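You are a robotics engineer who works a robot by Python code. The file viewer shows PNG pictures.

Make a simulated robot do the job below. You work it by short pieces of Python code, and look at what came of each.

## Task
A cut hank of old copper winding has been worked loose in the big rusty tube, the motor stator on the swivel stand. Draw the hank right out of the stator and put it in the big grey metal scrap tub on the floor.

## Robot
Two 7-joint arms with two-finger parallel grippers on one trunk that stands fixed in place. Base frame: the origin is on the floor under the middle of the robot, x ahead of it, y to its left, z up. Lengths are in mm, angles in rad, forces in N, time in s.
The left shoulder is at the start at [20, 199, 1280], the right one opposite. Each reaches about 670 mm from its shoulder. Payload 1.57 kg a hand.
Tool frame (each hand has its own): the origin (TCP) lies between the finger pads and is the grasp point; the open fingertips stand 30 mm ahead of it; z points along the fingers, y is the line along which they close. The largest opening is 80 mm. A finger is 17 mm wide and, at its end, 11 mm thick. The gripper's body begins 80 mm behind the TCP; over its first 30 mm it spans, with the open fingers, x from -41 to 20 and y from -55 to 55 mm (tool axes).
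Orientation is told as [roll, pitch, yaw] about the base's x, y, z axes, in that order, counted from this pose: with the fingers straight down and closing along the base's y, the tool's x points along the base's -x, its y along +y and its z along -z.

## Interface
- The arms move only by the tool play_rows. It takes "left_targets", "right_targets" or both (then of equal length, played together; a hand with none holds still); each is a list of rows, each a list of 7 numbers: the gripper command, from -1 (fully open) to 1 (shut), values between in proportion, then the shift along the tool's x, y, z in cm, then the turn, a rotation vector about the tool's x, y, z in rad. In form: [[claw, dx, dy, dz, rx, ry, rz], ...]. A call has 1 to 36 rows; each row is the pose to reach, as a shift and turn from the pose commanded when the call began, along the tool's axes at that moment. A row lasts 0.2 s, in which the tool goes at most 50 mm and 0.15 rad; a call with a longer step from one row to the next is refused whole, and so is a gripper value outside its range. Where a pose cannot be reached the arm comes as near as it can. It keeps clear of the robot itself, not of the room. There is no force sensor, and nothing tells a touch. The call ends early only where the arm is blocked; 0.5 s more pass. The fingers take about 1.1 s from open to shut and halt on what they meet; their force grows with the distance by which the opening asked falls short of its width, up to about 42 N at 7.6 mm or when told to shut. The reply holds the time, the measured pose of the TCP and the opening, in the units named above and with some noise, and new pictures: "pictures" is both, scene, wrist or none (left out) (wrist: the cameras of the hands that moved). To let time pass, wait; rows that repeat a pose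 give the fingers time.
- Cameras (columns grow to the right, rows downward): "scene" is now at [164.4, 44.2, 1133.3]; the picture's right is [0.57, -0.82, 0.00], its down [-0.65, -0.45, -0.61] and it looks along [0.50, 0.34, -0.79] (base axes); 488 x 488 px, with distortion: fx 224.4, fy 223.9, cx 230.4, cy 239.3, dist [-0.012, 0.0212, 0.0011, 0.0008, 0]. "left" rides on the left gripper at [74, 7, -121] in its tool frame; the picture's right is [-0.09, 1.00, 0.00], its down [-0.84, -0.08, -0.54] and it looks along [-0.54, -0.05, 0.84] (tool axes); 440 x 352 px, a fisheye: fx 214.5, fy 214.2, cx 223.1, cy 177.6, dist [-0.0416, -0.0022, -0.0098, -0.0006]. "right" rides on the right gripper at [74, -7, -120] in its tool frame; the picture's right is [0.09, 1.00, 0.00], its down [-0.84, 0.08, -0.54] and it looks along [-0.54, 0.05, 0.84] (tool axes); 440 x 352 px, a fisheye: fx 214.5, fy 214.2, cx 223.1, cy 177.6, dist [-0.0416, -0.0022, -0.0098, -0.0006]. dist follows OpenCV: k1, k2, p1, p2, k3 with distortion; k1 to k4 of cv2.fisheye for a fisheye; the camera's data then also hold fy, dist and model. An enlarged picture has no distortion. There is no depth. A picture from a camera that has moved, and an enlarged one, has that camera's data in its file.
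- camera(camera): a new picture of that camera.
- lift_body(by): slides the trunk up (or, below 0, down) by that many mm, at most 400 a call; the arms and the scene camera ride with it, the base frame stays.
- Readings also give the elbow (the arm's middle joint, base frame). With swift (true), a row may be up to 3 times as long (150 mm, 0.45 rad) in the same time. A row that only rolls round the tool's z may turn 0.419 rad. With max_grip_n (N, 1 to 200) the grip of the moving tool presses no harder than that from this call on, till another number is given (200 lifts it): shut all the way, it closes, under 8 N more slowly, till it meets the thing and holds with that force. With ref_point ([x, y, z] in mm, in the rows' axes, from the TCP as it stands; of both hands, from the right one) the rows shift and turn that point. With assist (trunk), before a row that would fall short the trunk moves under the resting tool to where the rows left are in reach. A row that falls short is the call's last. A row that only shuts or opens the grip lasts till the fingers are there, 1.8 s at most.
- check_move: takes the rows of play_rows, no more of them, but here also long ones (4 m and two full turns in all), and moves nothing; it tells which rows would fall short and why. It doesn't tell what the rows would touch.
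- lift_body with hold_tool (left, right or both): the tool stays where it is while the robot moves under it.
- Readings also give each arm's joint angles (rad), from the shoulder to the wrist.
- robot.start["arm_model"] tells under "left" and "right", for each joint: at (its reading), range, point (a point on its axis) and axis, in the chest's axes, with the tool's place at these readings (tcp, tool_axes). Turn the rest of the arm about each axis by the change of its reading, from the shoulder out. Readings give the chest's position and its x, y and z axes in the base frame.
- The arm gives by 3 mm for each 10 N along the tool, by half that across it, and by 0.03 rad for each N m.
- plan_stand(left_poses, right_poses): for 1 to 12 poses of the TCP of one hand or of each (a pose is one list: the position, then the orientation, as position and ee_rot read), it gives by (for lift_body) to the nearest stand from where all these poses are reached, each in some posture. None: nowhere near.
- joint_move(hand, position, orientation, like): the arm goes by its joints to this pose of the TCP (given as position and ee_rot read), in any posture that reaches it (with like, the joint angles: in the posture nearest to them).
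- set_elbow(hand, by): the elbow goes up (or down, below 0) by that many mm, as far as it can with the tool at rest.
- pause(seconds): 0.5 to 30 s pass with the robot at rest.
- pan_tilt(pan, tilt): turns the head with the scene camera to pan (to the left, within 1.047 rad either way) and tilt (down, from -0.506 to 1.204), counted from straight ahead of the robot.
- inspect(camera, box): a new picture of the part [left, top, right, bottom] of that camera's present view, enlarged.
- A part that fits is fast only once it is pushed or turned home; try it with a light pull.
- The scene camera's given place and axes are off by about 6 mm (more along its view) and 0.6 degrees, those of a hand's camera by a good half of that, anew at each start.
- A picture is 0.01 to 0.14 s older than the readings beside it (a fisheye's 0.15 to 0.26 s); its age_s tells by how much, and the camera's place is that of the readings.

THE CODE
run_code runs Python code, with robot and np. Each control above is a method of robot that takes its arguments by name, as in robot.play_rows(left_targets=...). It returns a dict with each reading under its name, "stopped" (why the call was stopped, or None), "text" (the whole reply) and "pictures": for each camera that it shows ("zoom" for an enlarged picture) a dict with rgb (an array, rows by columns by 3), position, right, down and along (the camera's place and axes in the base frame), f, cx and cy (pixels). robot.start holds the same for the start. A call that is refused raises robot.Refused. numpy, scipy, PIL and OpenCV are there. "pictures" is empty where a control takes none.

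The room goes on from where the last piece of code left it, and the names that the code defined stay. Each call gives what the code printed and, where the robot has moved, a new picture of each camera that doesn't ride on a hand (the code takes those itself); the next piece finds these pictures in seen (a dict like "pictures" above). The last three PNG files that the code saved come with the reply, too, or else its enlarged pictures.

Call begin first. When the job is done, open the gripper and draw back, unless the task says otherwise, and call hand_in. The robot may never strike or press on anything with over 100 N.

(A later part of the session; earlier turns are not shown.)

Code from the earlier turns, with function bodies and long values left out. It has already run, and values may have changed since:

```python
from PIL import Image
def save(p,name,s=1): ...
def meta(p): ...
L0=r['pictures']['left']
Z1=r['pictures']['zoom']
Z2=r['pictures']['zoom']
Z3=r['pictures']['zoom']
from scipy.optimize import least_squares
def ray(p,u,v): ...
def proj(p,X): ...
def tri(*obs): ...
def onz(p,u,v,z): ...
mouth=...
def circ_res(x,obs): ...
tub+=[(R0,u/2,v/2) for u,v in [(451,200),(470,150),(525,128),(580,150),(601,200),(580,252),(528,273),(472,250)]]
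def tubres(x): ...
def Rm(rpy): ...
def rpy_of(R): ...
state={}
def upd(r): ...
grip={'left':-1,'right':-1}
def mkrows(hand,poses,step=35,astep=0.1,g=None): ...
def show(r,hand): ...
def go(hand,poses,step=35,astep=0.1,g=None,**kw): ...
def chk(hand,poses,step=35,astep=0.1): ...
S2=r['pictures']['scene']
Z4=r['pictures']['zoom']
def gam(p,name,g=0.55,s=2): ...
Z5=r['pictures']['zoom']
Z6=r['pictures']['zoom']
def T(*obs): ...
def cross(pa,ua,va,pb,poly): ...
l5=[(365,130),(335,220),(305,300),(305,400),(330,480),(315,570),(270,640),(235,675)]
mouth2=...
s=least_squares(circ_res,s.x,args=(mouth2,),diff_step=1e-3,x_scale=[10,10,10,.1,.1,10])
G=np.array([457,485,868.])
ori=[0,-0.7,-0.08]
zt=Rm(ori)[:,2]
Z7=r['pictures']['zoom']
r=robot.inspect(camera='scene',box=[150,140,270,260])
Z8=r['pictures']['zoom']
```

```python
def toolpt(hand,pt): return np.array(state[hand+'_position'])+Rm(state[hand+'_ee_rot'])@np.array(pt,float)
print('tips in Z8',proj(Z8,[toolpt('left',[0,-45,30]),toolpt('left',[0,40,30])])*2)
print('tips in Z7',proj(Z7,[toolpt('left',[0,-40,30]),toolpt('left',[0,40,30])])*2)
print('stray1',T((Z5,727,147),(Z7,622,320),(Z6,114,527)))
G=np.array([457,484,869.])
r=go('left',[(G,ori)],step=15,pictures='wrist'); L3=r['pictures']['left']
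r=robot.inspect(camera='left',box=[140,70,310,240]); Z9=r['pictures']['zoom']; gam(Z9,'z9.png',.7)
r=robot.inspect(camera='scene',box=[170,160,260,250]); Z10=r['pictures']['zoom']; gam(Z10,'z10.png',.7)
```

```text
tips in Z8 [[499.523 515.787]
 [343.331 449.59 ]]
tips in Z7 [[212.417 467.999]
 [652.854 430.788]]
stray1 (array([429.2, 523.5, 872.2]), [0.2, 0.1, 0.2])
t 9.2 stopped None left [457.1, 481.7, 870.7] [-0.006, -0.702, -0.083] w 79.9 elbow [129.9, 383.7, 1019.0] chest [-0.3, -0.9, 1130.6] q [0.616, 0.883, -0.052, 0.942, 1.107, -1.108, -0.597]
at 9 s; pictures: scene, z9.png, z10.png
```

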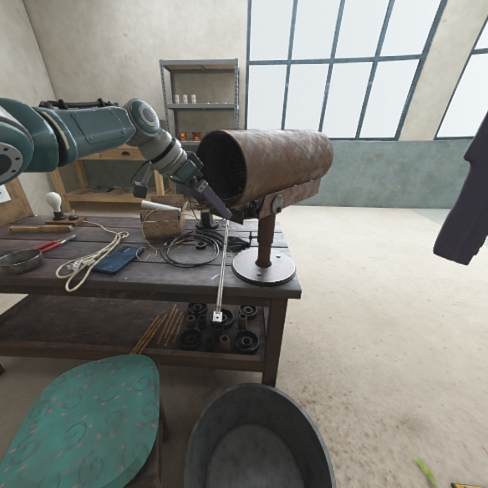

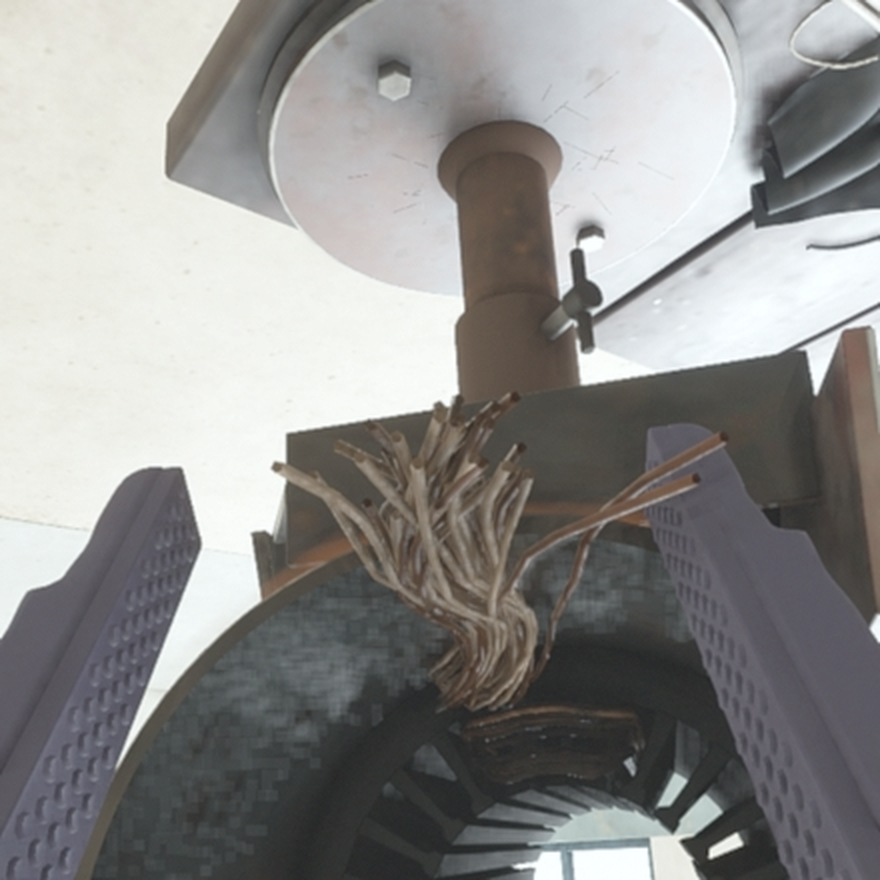

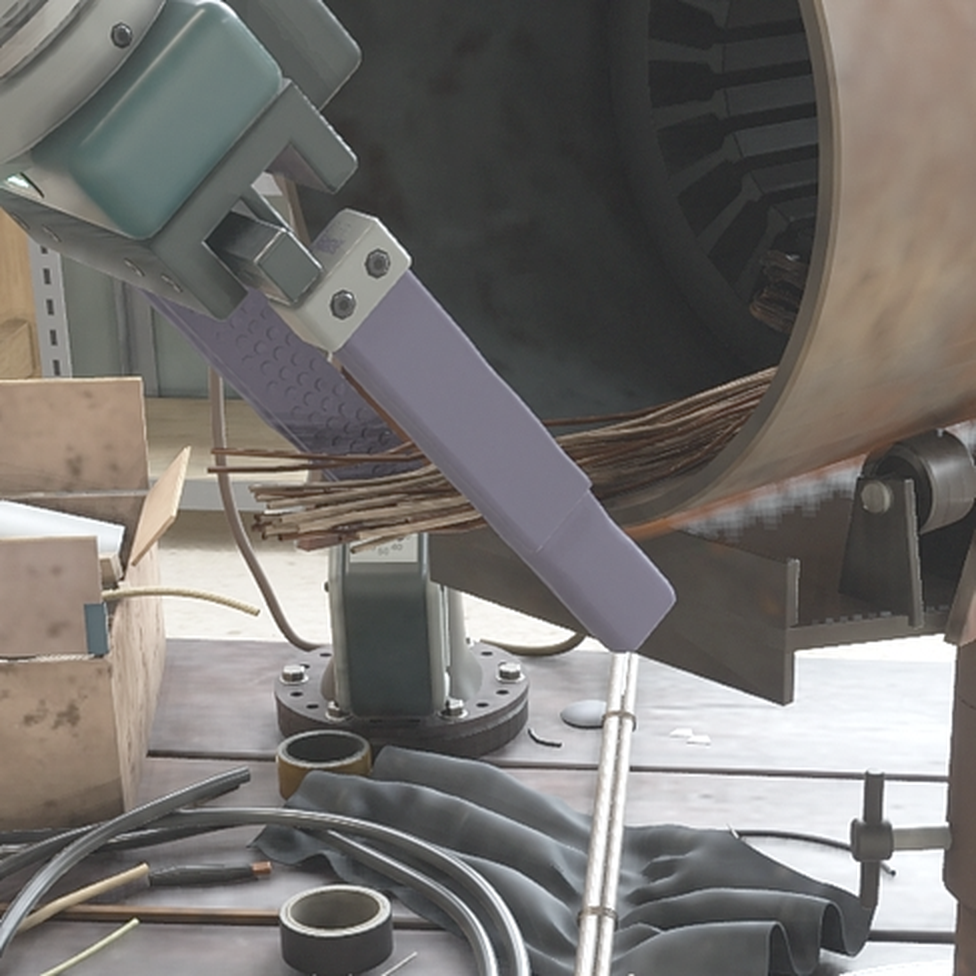

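```python
G=np.array([457,484,870.])
r=go('left',[(G,ori)],step=15)
grip['left']=1
r=upd(robot.play_rows(left_targets=[[0.1,0,0,0,0,0,0]])); show(r,'left')
r=upd(robot.play_rows(left_targets=[[1,0,0,0,0,0,0]]*3)); show(r,'left')
r=robot.inspect(camera='left',box=[140,70,310,240]); Z11=r['pictures']['zoom']; gam(Z11,'z11.png',.7)
r=robot.inspect(camera='scene',box=[170,160,260,250]); Z12=r['pictures']['zoom']; gam(Z12,'z12.png',.7)
```

```text
t 9.7 stopped None left [456.8, 483.7, 871.5] [0.01, -0.7, -0.083] w 79.9 elbow [128.5, 380.1, 1020.2] chest [-0.3, -0.8, 1130.6] q [0.609, 0.885, -0.054, 0.953, 1.094, -1.1, -0.583]
t 10.9 stopped None left [456.6, 483.9, 871.5] [0.012, -0.7, -0.083] w 36.1 elbow [128.5, 380.1, 1020.2] chest [-0.3, -0.8, 1130.6] q [0.609, 0.885, -0.054, 0.953, 1.093, -1.1, -0.581]
t 12.1 stopped None left [456.6, 484.1, 871.6] [0.012, -0.7, -0.083] w 33.9 elbow [128.5, 380.1, 1020.2] chest [-0.3, -0.7, 1130.6] q [0.609, 0.887, -0.054, 0.953, 1.093, -1.101, -0.581]
at 12 s; pictures: scene, z11.png, z12.png
```

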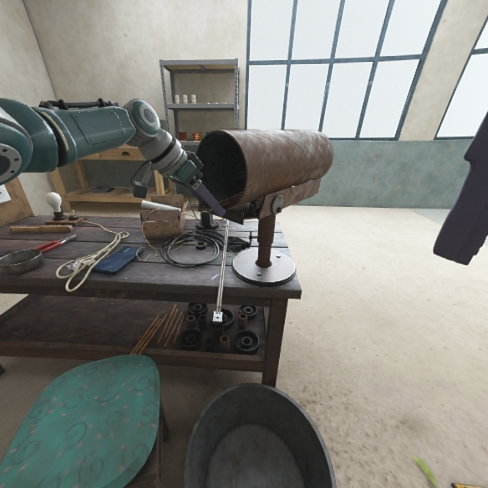

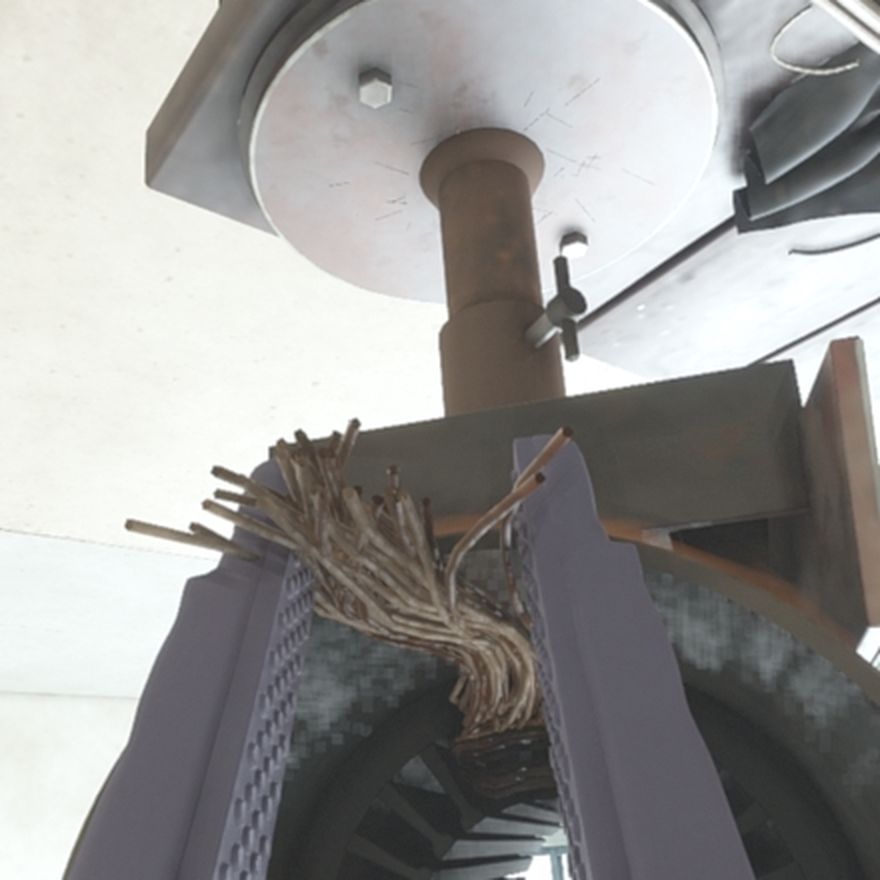

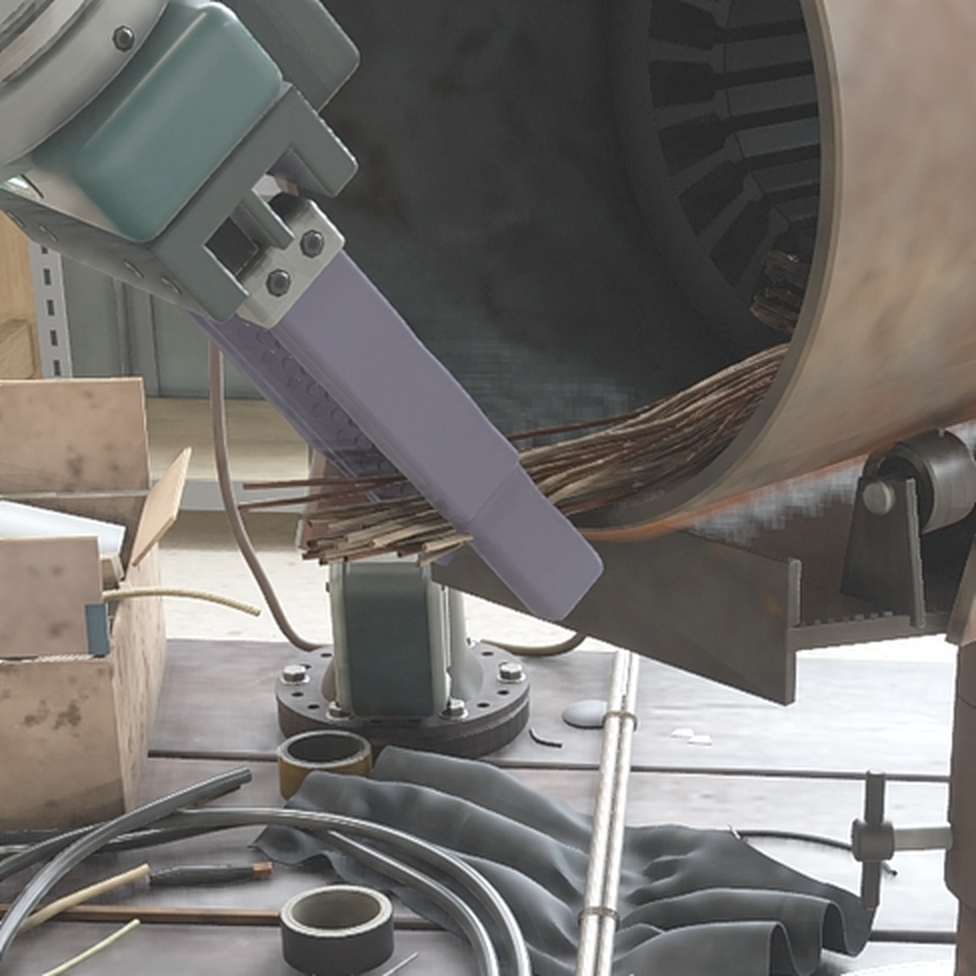

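```python
r=go('left',[(G+[-3,0,15],ori)],step=5)
r=upd(robot.pause(seconds=1.5)); show(r,'left')
r=robot.inspect(camera='left',box=[140,70,310,240]); Z13=r['pictures']['zoom']; gam(Z13,'z13.png',.7)
r=robot.inspect(camera='scene',box=[170,160,260,250]); Z14=r['pictures']['zoom']; gam(Z14,'z14.png',.7)
```

```text
t 14.0 stopped None left [452.8, 483.9, 884.4] [-0.006, -0.698, -0.081] w 33.7 elbow [128.9, 387.5, 1023.1] chest [-0.5, -1.0, 1130.6] q [0.616, 0.909, -0.045, 0.979, 1.112, -1.147, -0.569]
t 15.5 stopped None left [452.8, 484.0, 884.6] [-0.006, -0.7, -0.083] w 33.7 elbow [128.9, 387.5, 1023.1] chest [-0.6, -1.1, 1130.6] q [0.616, 0.909, -0.044, 0.979, 1.112, -1.147, -0.571]
at 15 s; pictures: scene, z13.png, z14.png
```

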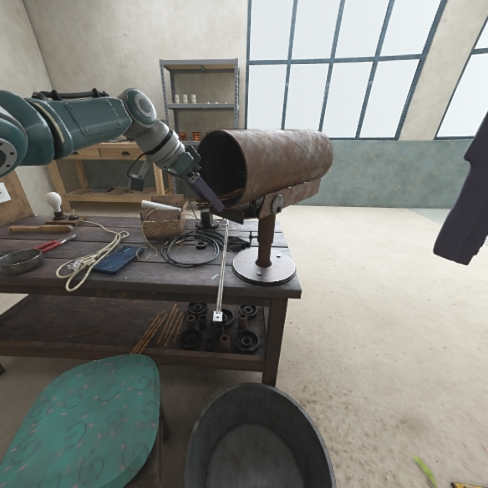

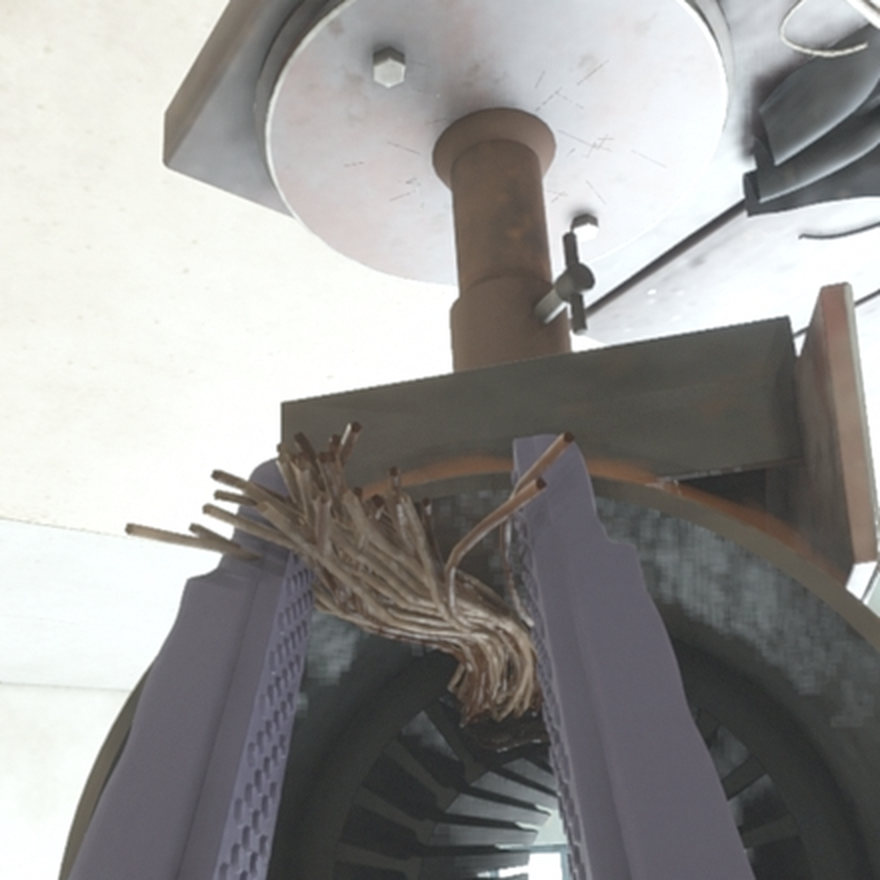

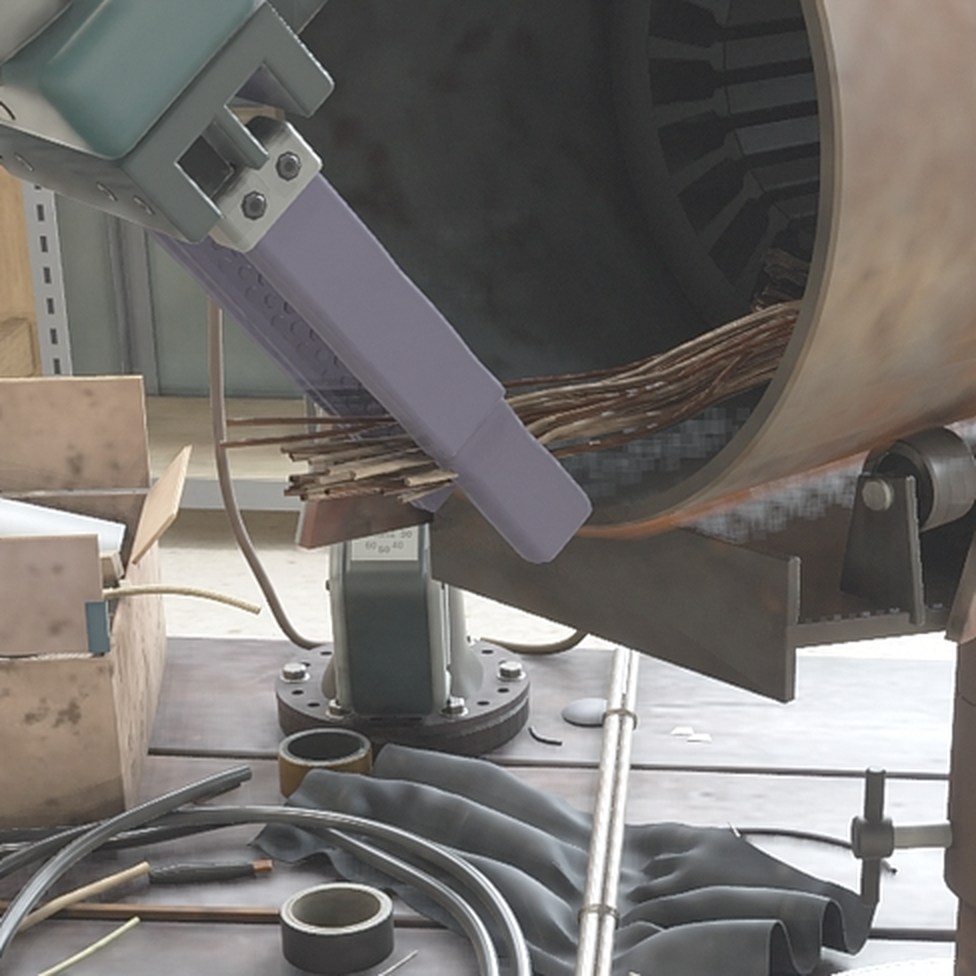

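```python
r=go('left',[(G+[-10,0,32],ori)],step=5)
r=upd(robot.pause(seconds=2)); show(r,'left')
r=robot.inspect(camera='left',box=[140,70,310,240]); Z15=r['pictures']['zoom']; gam(Z15,'z15.png',.7)
r=robot.inspect(camera='scene',box=[170,160,260,250]); Z16=r['pictures']['zoom']; gam(Z16,'z16.png',.7)
```

```text
t 16.7 stopped None left [450.1, 483.5, 902.2] [-0.004, -0.708, -0.071] w 33.7 elbow [119.1, 391.1, 1029.1] chest [-0.4, -0.9, 1130.6] q [0.583, 0.946, -0.021, 1.068, 1.117, -1.182, -0.503]
t 18.7 stopped None left [448.6, 484.8, 902.9] [0.002, -0.696, -0.076] w 33.7 elbow [121.8, 392.1, 1029.5] chest [-0.4, -0.9, 1130.6] q [0.592, 0.946, -0.03, 1.072, 1.107, -1.189, -0.494]
at 19 s; pictures: scene, z15.png, z16.png
```

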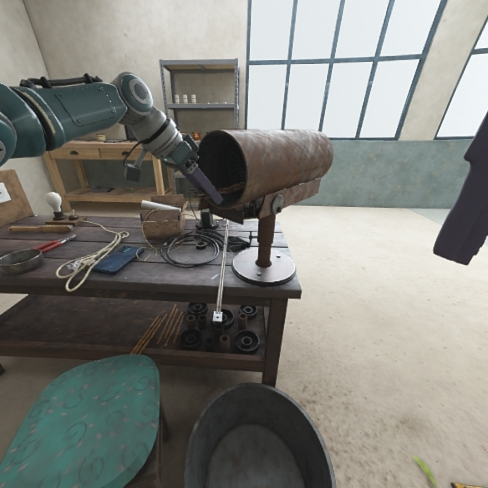

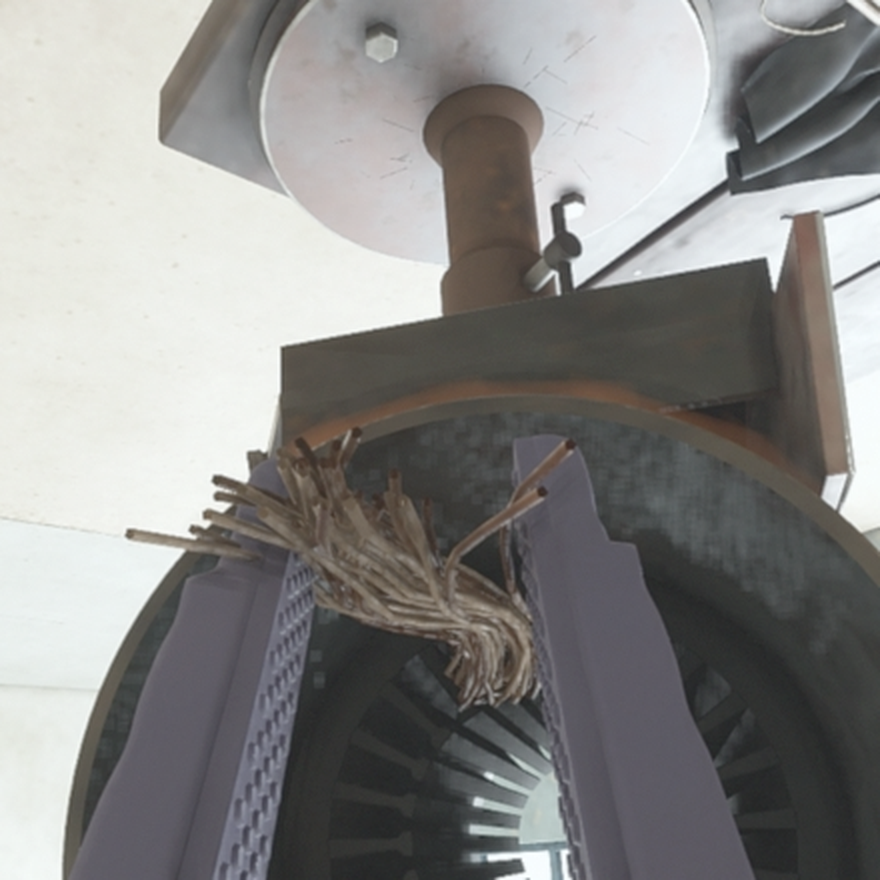

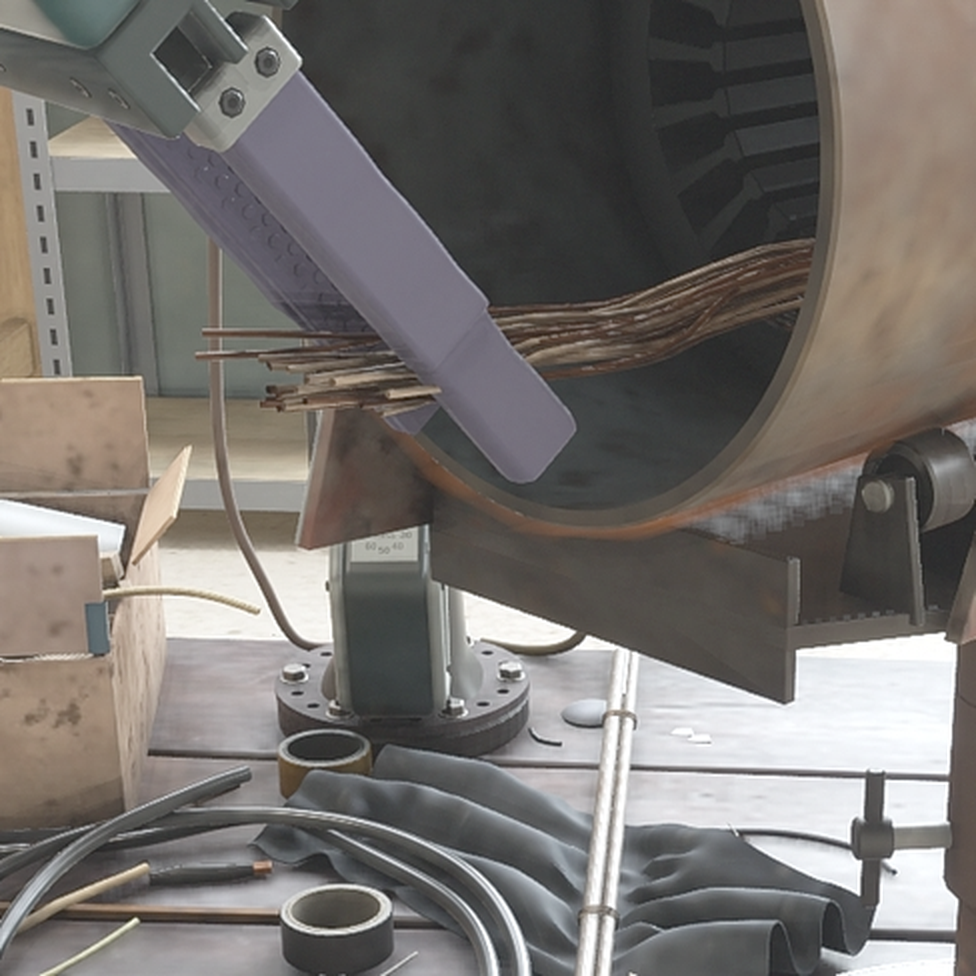

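```python
r=upd(robot.pause(seconds=5)); show(r,'left')
r=robot.inspect(camera='left',box=[140,70,310,240]); Z17=r['pictures']['zoom']; gam(Z17,'z17.png',.7)
r=robot.inspect(camera='scene',box=[170,160,260,250]); Z18=r['pictures']['zoom']; gam(Z18,'z18.png',.7)
```

```text
t 23.7 stopped None left [448.6, 484.8, 902.9] [0.002, -0.696, -0.076] w 33.7 elbow [121.8, 392.1, 1029.5] chest [-0.4, -0.9, 1130.6] q [0.592, 0.946, -0.03, 1.072, 1.107, -1.189, -0.494]
at 24 s; pictures: scene, z17.png, z18.png
```

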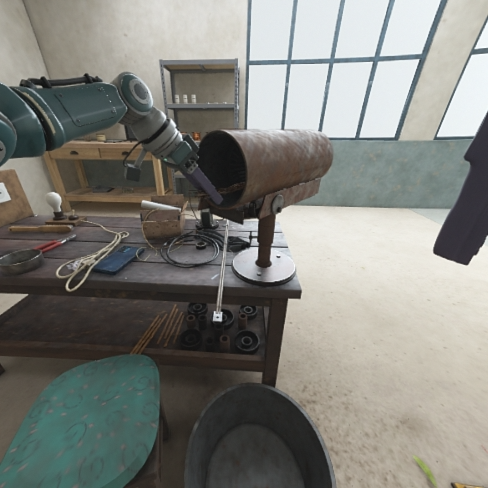

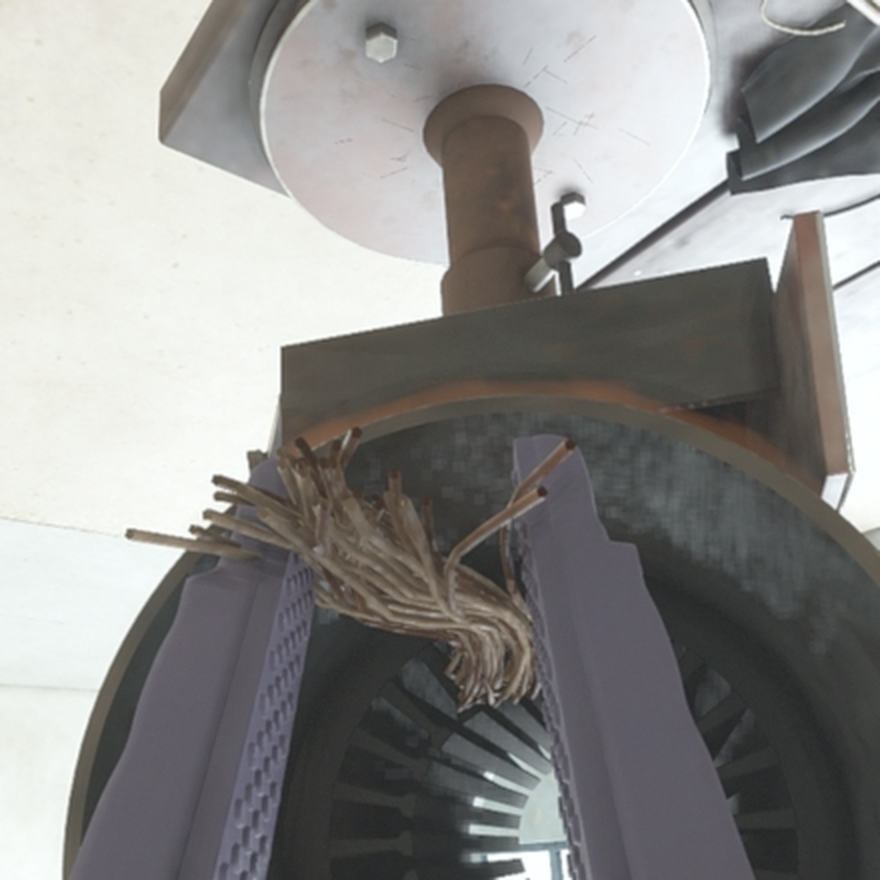

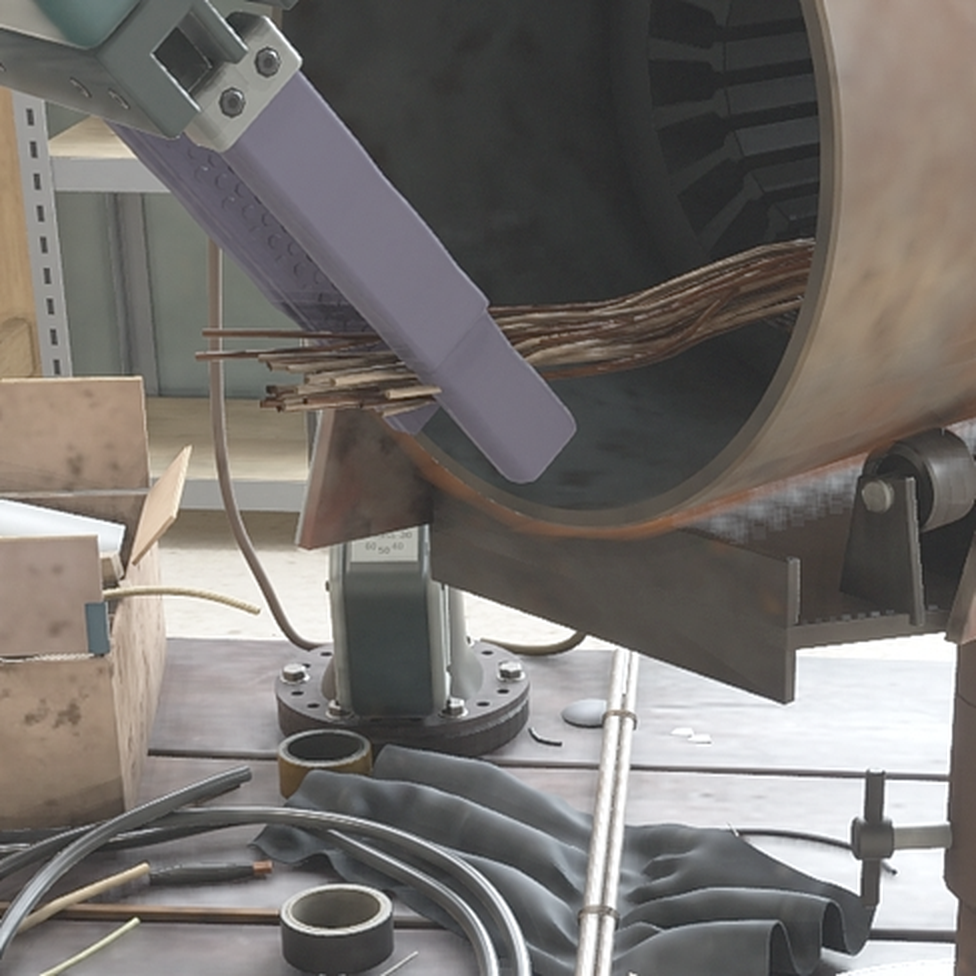

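```python
ax=np.array([-0.997,-0.083,0])
P=np.array([448,484,903.])
chk('left',[(P+150*ax,ori)],step=10)
r=go('left',[(P+5*ax,ori),(P+12*ax,ori),(P+145*ax,ori),(P+150*ax,ori)],step=10)
r=robot.inspect(camera='left',box=[140,70,310,240]); Z19=r['pictures']['zoom']; gam(Z19,'z19.png',.7)
r=robot.inspect(camera='scene',box=[80,110,270,300]); Z20=r['pictures']['zoom']; gam(Z20,'z20.png',.7)
```

```text
every row is in reach
t 27.5 stopped None left [299.1, 471.3, 900.8] [0.005, -0.708, -0.088] w 33.7 elbow [-26.5, 389.3, 992.2] chest [-0.5, -1.0, 1130.9] q [-0.449, 0.838, 0.873, 1.817, 1.248, -1.304, -0.417]
at 27 s; pictures: scene, z19.png, z20.png
```

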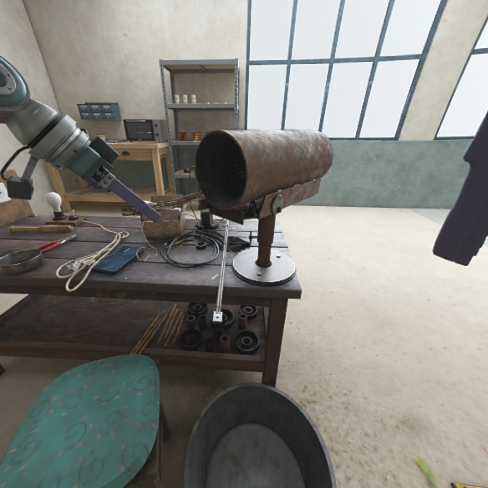

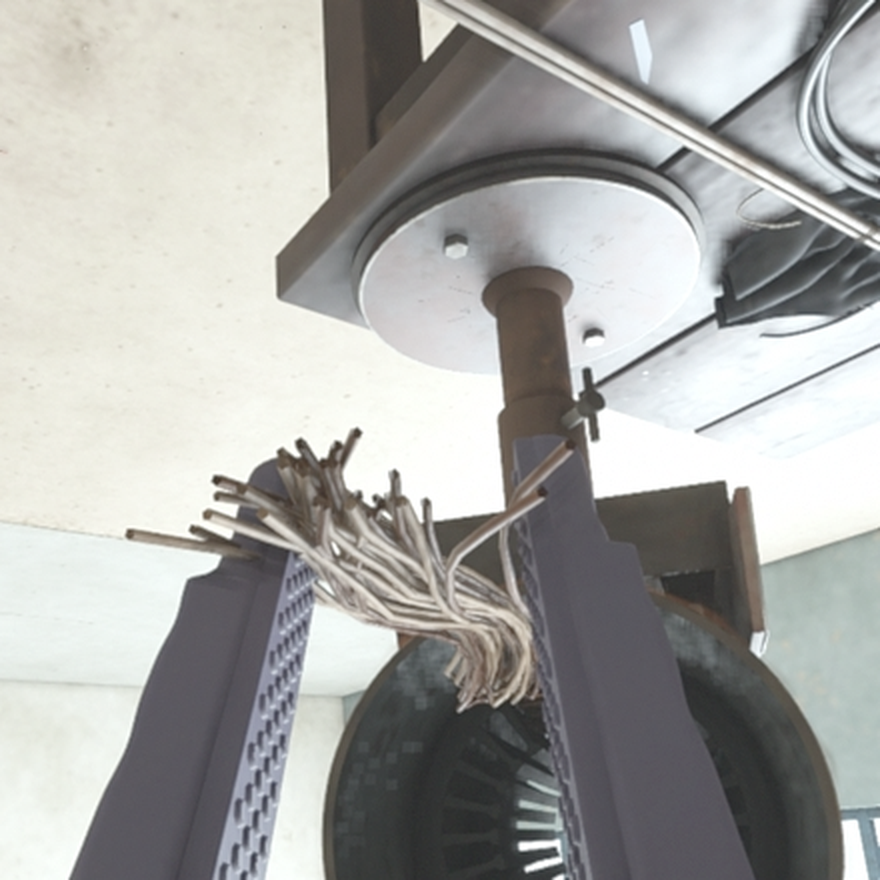

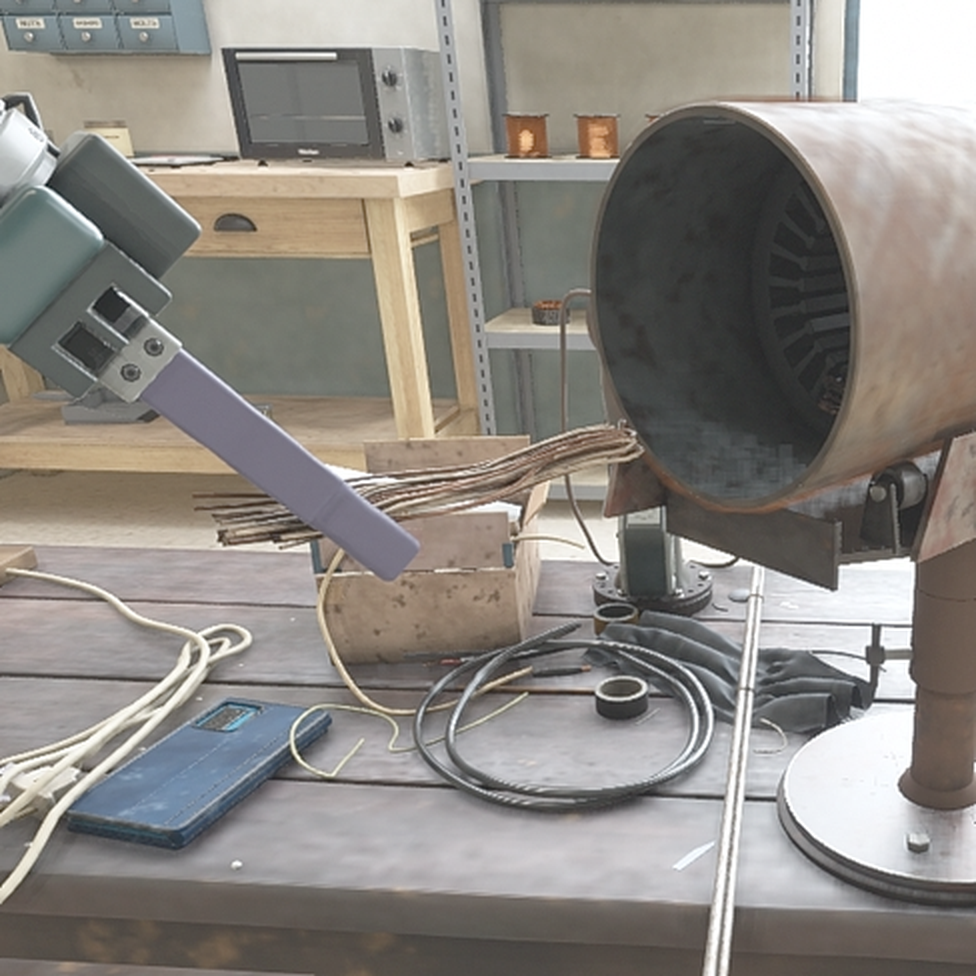

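```python
ori2=[0,-0.5,-0.08]
path=[([300,440,895],ori),([320,360,860],[0,-0.6,-0.08]),([360,250,800],ori2)]
chk('left',path,step=15)
r=go('left',path,step=15,astep=0.04,pictures='wrist'); L4=r['pictures']['left']; save(L4,'l4.png',2)
r=upd(robot.pan_tilt(pan=0.8,tilt=1.1)); S3=r['pictures']['scene']; save(S3,'s3.png',2)
r=robot.camera(camera='right'); R1=r['pictures']['right']; save(R1,'r1.png',2)
```

```text
every row is in reach
t 31.5 stopped None left [359.3, 250.9, 800.7] [-0.009, -0.499, -0.077] w 33.7 elbow [54.0, 331.9, 936.0] chest [-0.5, -0.8, 1130.9] q [0.052, 0.604, -0.171, 2.033, 0.492, -1.426, 0.319]
at 33 s; pictures: scene, l4.png, s3.png, r1.png
```

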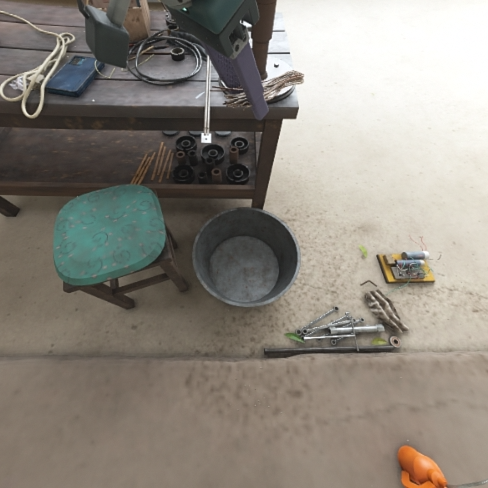

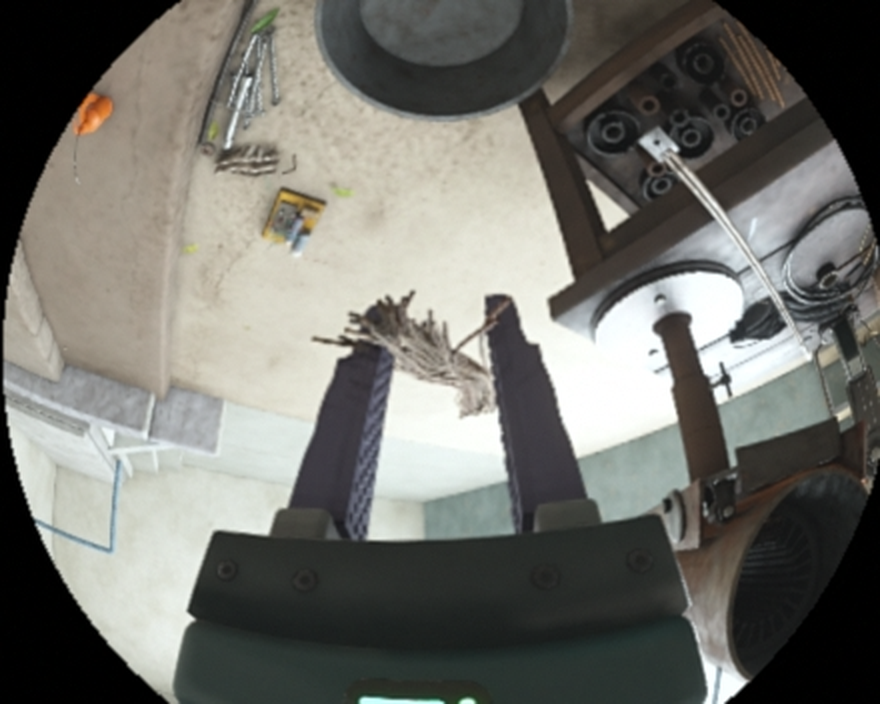

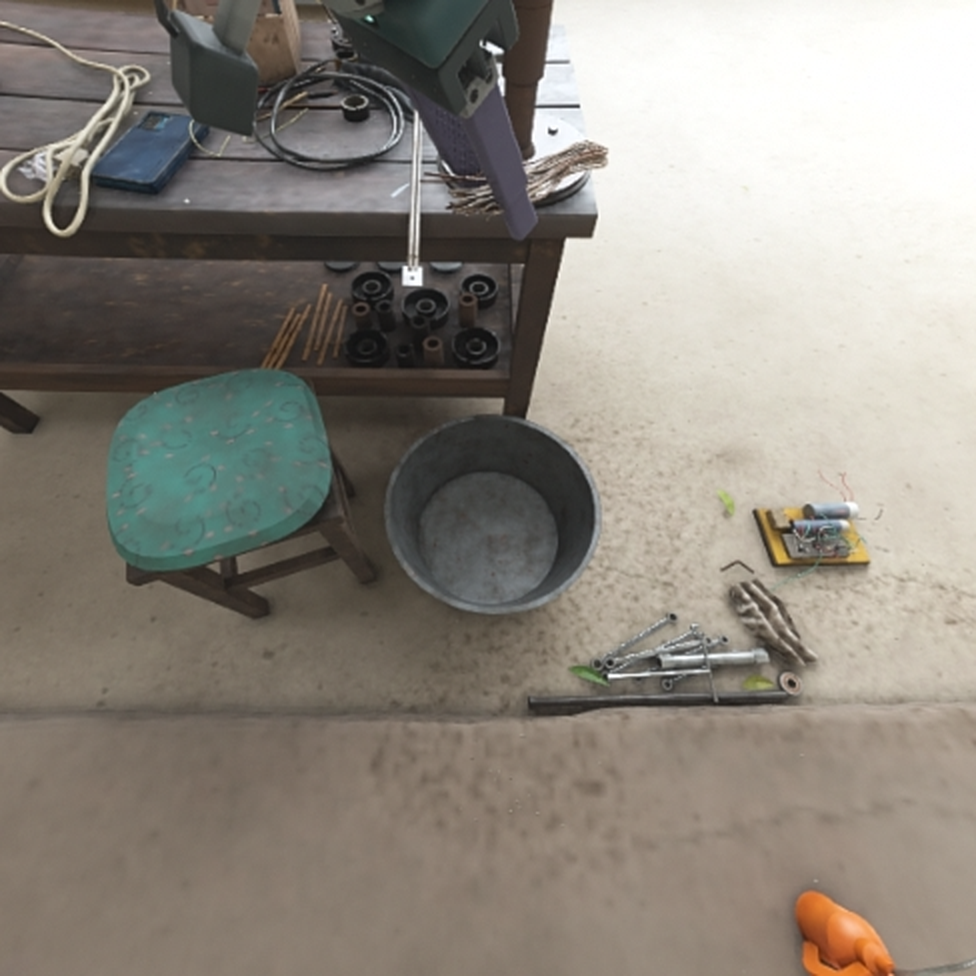

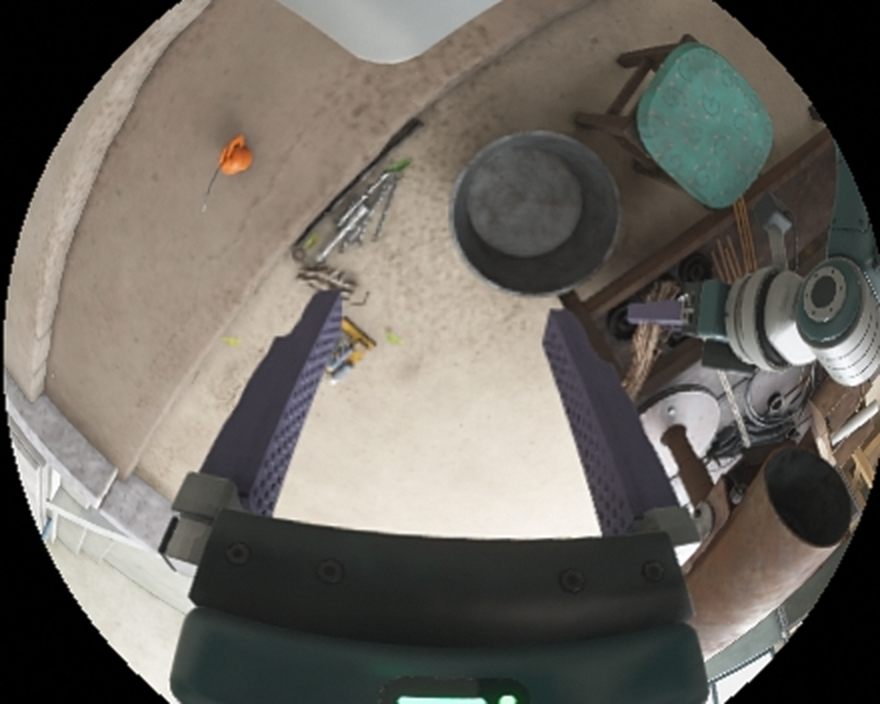

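```python
def fitc(obs,x0):
    def f(x):
        res=[]
        for p,u,v in obs:
            o,d=ray(p,u,v); t=(x[2]-o[2])/d[2]; X=o+d*t
            res.append((np.hypot(X[0]-x[0],X[1]-x[1])-x[3])*1000/t)
        return np.array(res)
    s=least_squares(f,x0); return s.x.round(1),np.abs(s.fun).mean().round(1)
rim=tub+[(S3,u/2,v/2) for u,v in [(385,510),(405,455),(450,422),(495,414),(560,437),(595,485),(601,525),(570,585),(495,613),(420,585)]]
rim+=[(R1,u/2,v/2) for u,v in [(449,212),(470,160),(535,130),(595,155),(620,212),(598,270),(535,296),(472,268)]]
rim+=[(L4,u/2,v/2) for u,v in [(314,20),(335,75),(385,112),(445,121),(510,106),(560,65),(572,15)]]
rim+=[(S2,u/2,v/2) for u,v in [(368,950),(385,860),(440,790),(510,767),(580,795),(640,865),(668,950)]]
print('rim',fitc(rim,[431,260,180,203]))
bot=[(S3,u/2,v/2) for u,v in [(419,535),(440,488),(487,471),(535,488),(558,535),(540,582),(490,604),(440,585)]]
bot+=[(R1,u/2,v/2) for u,v in [(468,202),(525,149),(582,202),(525,256)]]+[(L0,u/2,v/2) for u,v in [(360,190),(415,138),(470,190),(415,241)]]+[(L4,u/2,v/2) for u,v in [(360,10),(440,66),(522,10)]]+[(S2,u/2,v/2) for u,v in [(412,950),(445,872),(505,846),(570,880),(603,950)]]
print('bottom',fitc(bot,[431,260,10,150]))
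for z in (400,430):
    print([onz(S3,u/2,v/2,z) for u,v in [(330,490),(300,530),(230,555),(150,572),(110,530),(310,385)]])
print('leg', T((S3,372,578),(R1,578,120)),T((S3,135,580),(R1,692,38)))
print('hank far end',T((S3,603,155),(R1,622,392),(L4,475,408)), 'near end',T((S3,452,198),(R1,665,287)))
for pos,o in [([410,250,100],[0,-0.5,0]),([410,250,60],[0,-0.5,0]),([410,250,60],[0,-0.6,0]),([420,250,50],[0,-0.7,0]),([380,250,60],[0,-0.5,0]),([380,250,90],[0,-0.3,0])]:
    print(pos,o,robot.plan_stand(left_poses=[pos+o])['text'])
print(state['trunk travel left (down, up)'])
```

```text
rim (array([431.5, 258.5, 180.5, 204.1]), np.float64(2.8))
bottom (array([431.7, 258.2,  19.8, 154.5]), np.float64(2.6))
[array([204.8, 372.7, 400. ]), array([139.6, 352.4, 400. ]), array([ 53.1, 387.8, 400. ]), array([-32.7, 439.9, 400. ]), array([-43.9, 531.6, 400. ]), array([294.4, 546.9, 400. ])]
[array([201.7, 355.6, 430. ]), array([139.9, 336.3, 430. ]), array([ 58. , 369.9, 430. ]), array([-23.3, 419.3, 430. ]), array([-33.9, 506.1, 430. ]), array([286.6, 520.6, 430. ])]
leg (array([182.6, 363.9,   6.6]), [2.1, 2.1]) (array([-89.6, 520.1, 290.2]), [0.5, 0.5])
hank far end (array([479. , 245.2, 777.3]), [7.5, 5.5, 3.7]) near end (array([328.6, 235.2, 812.7]), [5.4, 5.4])
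[410, 250, 100] [0, -0.5, 0] by: None
[410, 250, 60] [0, -0.5, 0] by: None
[410, 250, 60] [0, -0.6, 0] by: None
[420, 250, 50] [0, -0.7, 0] by: None
[380, 250, 60] [0, -0.5, 0] by: None
[380, 250, 90] [0, -0.3, 0] by: None
[-505.0, 735.0]
at 33 s; pictures: scene
```

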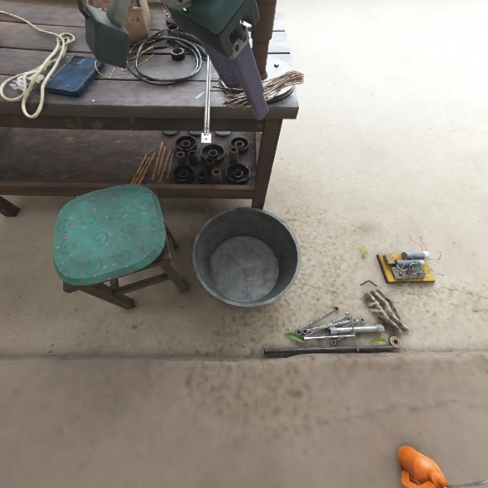

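```python
for x in (340,370,400):
  for pit in (-0.3,-0.55):
    for z in (70,90,110,130,150,170,200):
        t=robot.plan_stand(left_poses=[[x,245,z,0,pit,0.05]])
        if t.get('by') is not None: print(x,pit,z,t['text']); break
    else: print(x,pit,'none')
```

```text
340 -0.3 90 by: -500.0
340 -0.55 70 by: -500.0
370 -0.3 110 by: -500.0
370 -0.55 90 by: -500.0
400 -0.3 130 by: -500.0
400 -0.55 110 by: -500.0
at 33 s; pictures: scene
```

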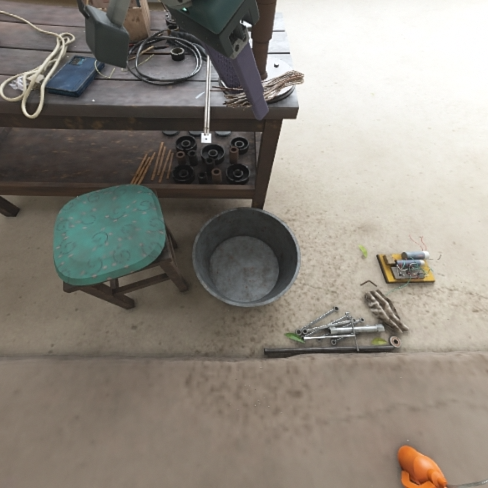

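```python
ori3=[0,-0.35,0.0]
path=[([385,245,730],ori3)]
chk('left',path,step=15)
r=go('left',path,step=15,astep=0.04)
r=upd(robot.lift_body(by=-280)); show(r,'left'); print(r['right_position'],r['trunk travel left (down, up)'])
r=robot.camera(camera='left'); L5=r['pictures']['left']; save(L5,'l5.png',2)
r=robot.camera(camera='right'); R2=r['pictures']['right']; save(R2,'r2.png',2)
```

```text
every row is in reach
t 34.6 stopped None left [384.4, 243.9, 730.1] [0.008, -0.349, 0.004] w 33.7 elbow [97.1, 296.8, 923.2] chest [-0.5, -0.8, 1130.9] q [0.241, 0.45, -0.316, 1.595, 0.387, -1.358, 0.307]
t 38.3 stopped None left [384.0, 245.9, 451.9] [0.008, -0.349, 0.004] w 33.7 elbow [96.9, 298.3, 643.8] chest [0.3, -0.9, 851.5] q [0.244, 0.459, -0.321, 1.604, 0.396, -1.363, 0.318]
[291.5, 34.8, 726.8] [-225.0, 1015.0]
at 38 s; pictures: scene, l5.png, r2.png
```

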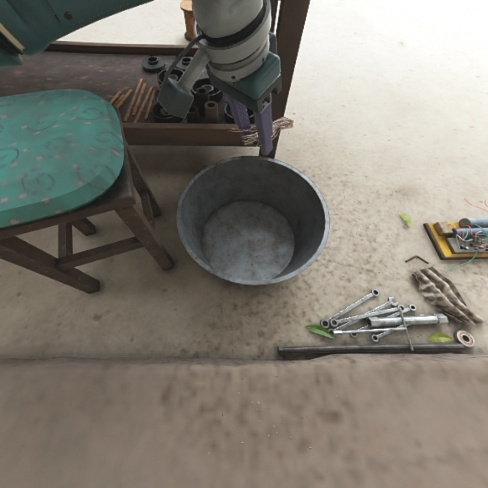

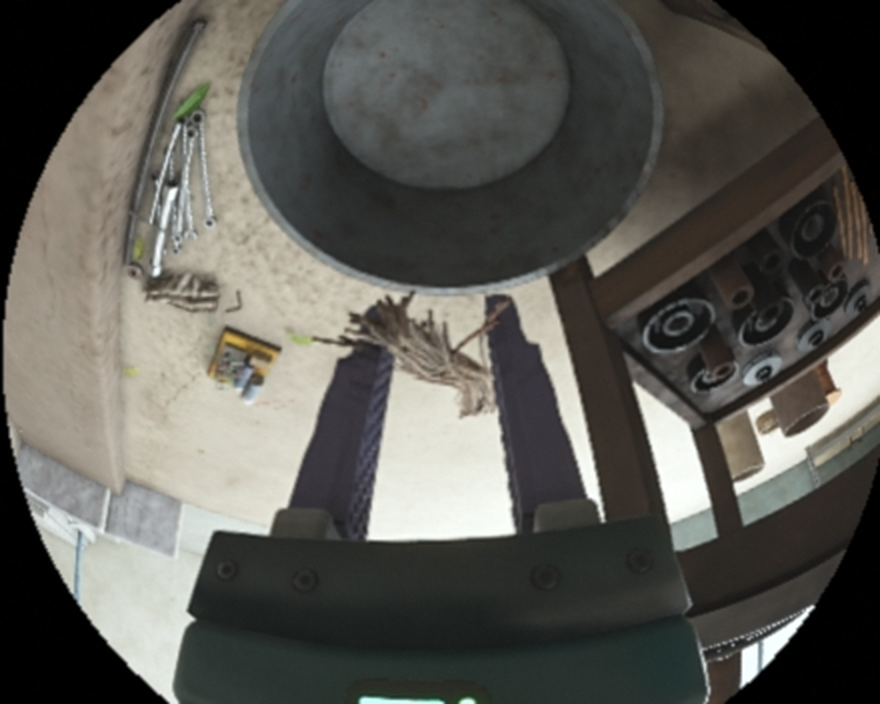

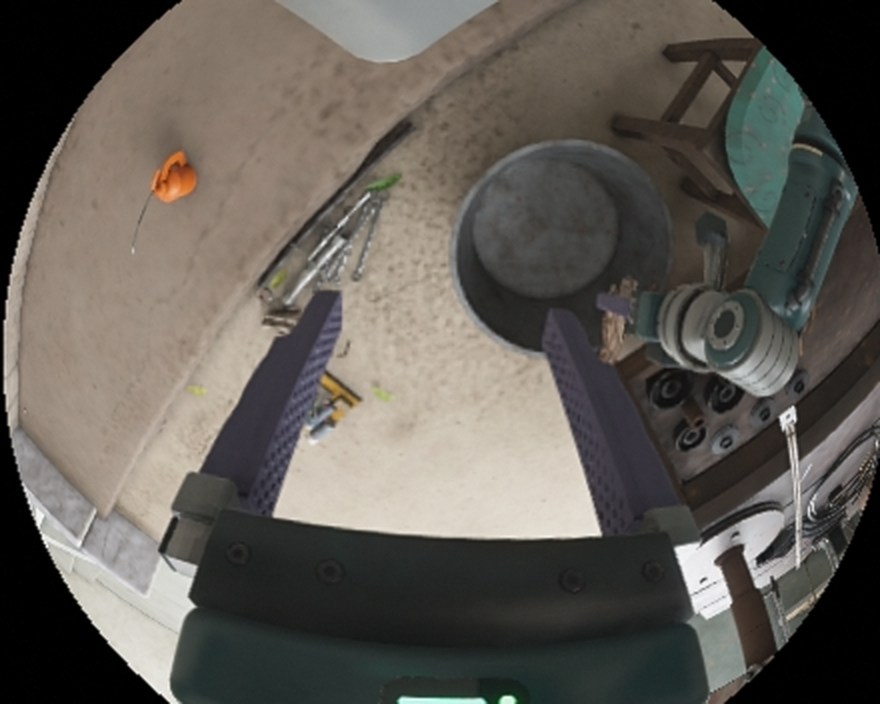

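```python
S4=seen['scene']
rim+=[(S4,u,v) for u,v in [(177,216),(195,175),(250,156),(305,176),(329,220),(310,266),(255,286),(198,264)]]+[(L5,u/2,v/2) for u,v in [(237,120),(265,205),(340,270),(450,295),(560,270),(635,200),(663,115),(630,20),(275,10)]]+[(R2,u/2,v/2) for u,v in [(451,250),(480,175),(560,139),(640,168),(672,235),(490,335)]]
bot+=[(S4,u,v) for u,v in [(202,240),(248,201),(294,240),(250,282)]]+[(L5,u/2,v/2) for u,v in [(324,85),(360,155),(450,189),(540,152),(570,85),(530,12),(365,10)]]+[(R2,u/2,v/2) for u,v in [(474,228),(545,158),(618,228),(545,298)]]
print(fitc(rim,[431,260,180,203]),fitc(bot,[431,260,10,150]))
for z in (380,400,420):
    print(z,[onz(S4,u,v,z)[:2] for u,v in [(123,160),(110,190),(60,213),(0,228)]],[onz(R2,u/2,v/2,z)[:2] for u,v in [(728,160),(735,100),(750,200)]],[onz(S3,u/2,v/2,z)[:2] for u,v in [(330,490),(300,530),(230,555)]])
r=upd(robot.set_elbow(hand='left',by=-40)); show(r,'left')
```

```text
(array([433.3, 259.4, 172.2, 206.6]), np.float64(3.5)) (array([435.9, 260.9,   2.2, 156.1]), np.float64(3.2))
380 [array([228.4, 426.1]), array([172.8, 378.9]), array([ 88.3, 393.5]), array([  9.2, 430.4])] [array([195.8, 380.8]), array([108.5, 379. ]), array([237.2, 434.9])] [array([206.9, 384.1]), array([139.3, 363.1]), array([ 49.9, 399.7])]
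400 [array([223.1, 401.7]), array([171. , 357.5]), array([ 92. , 371.2]), array([ 18. , 405.7])] [array([196.8, 365.7]), array([113.2, 363.9]), array([236.5, 417.5])] [array([204.8, 372.7]), array([139.6, 352.4]), array([ 53.1, 387.8])]
420 [array([217.7, 377.3]), array([169.3, 336.2]), array([ 95.7, 348.8]), array([ 26.8, 381. ])] [array([197.8, 350.5]), array([118. , 348.9]), array([235.7, 400. ])] [array([202.8, 361.3]), array([139.8, 341.7]), array([ 56.4, 375.8])]
t 39.3 stopped None left [383.1, 244.0, 450.1] [0.007, -0.347, 0.004] w 33.7 elbow [93.8, 254.9, 627.0] chest [0.4, -1.0, 851.2] q [0.199, 0.241, -0.077, 1.597, 0.218, -1.429, 0.087]
at 39 s; pictures: scene
```

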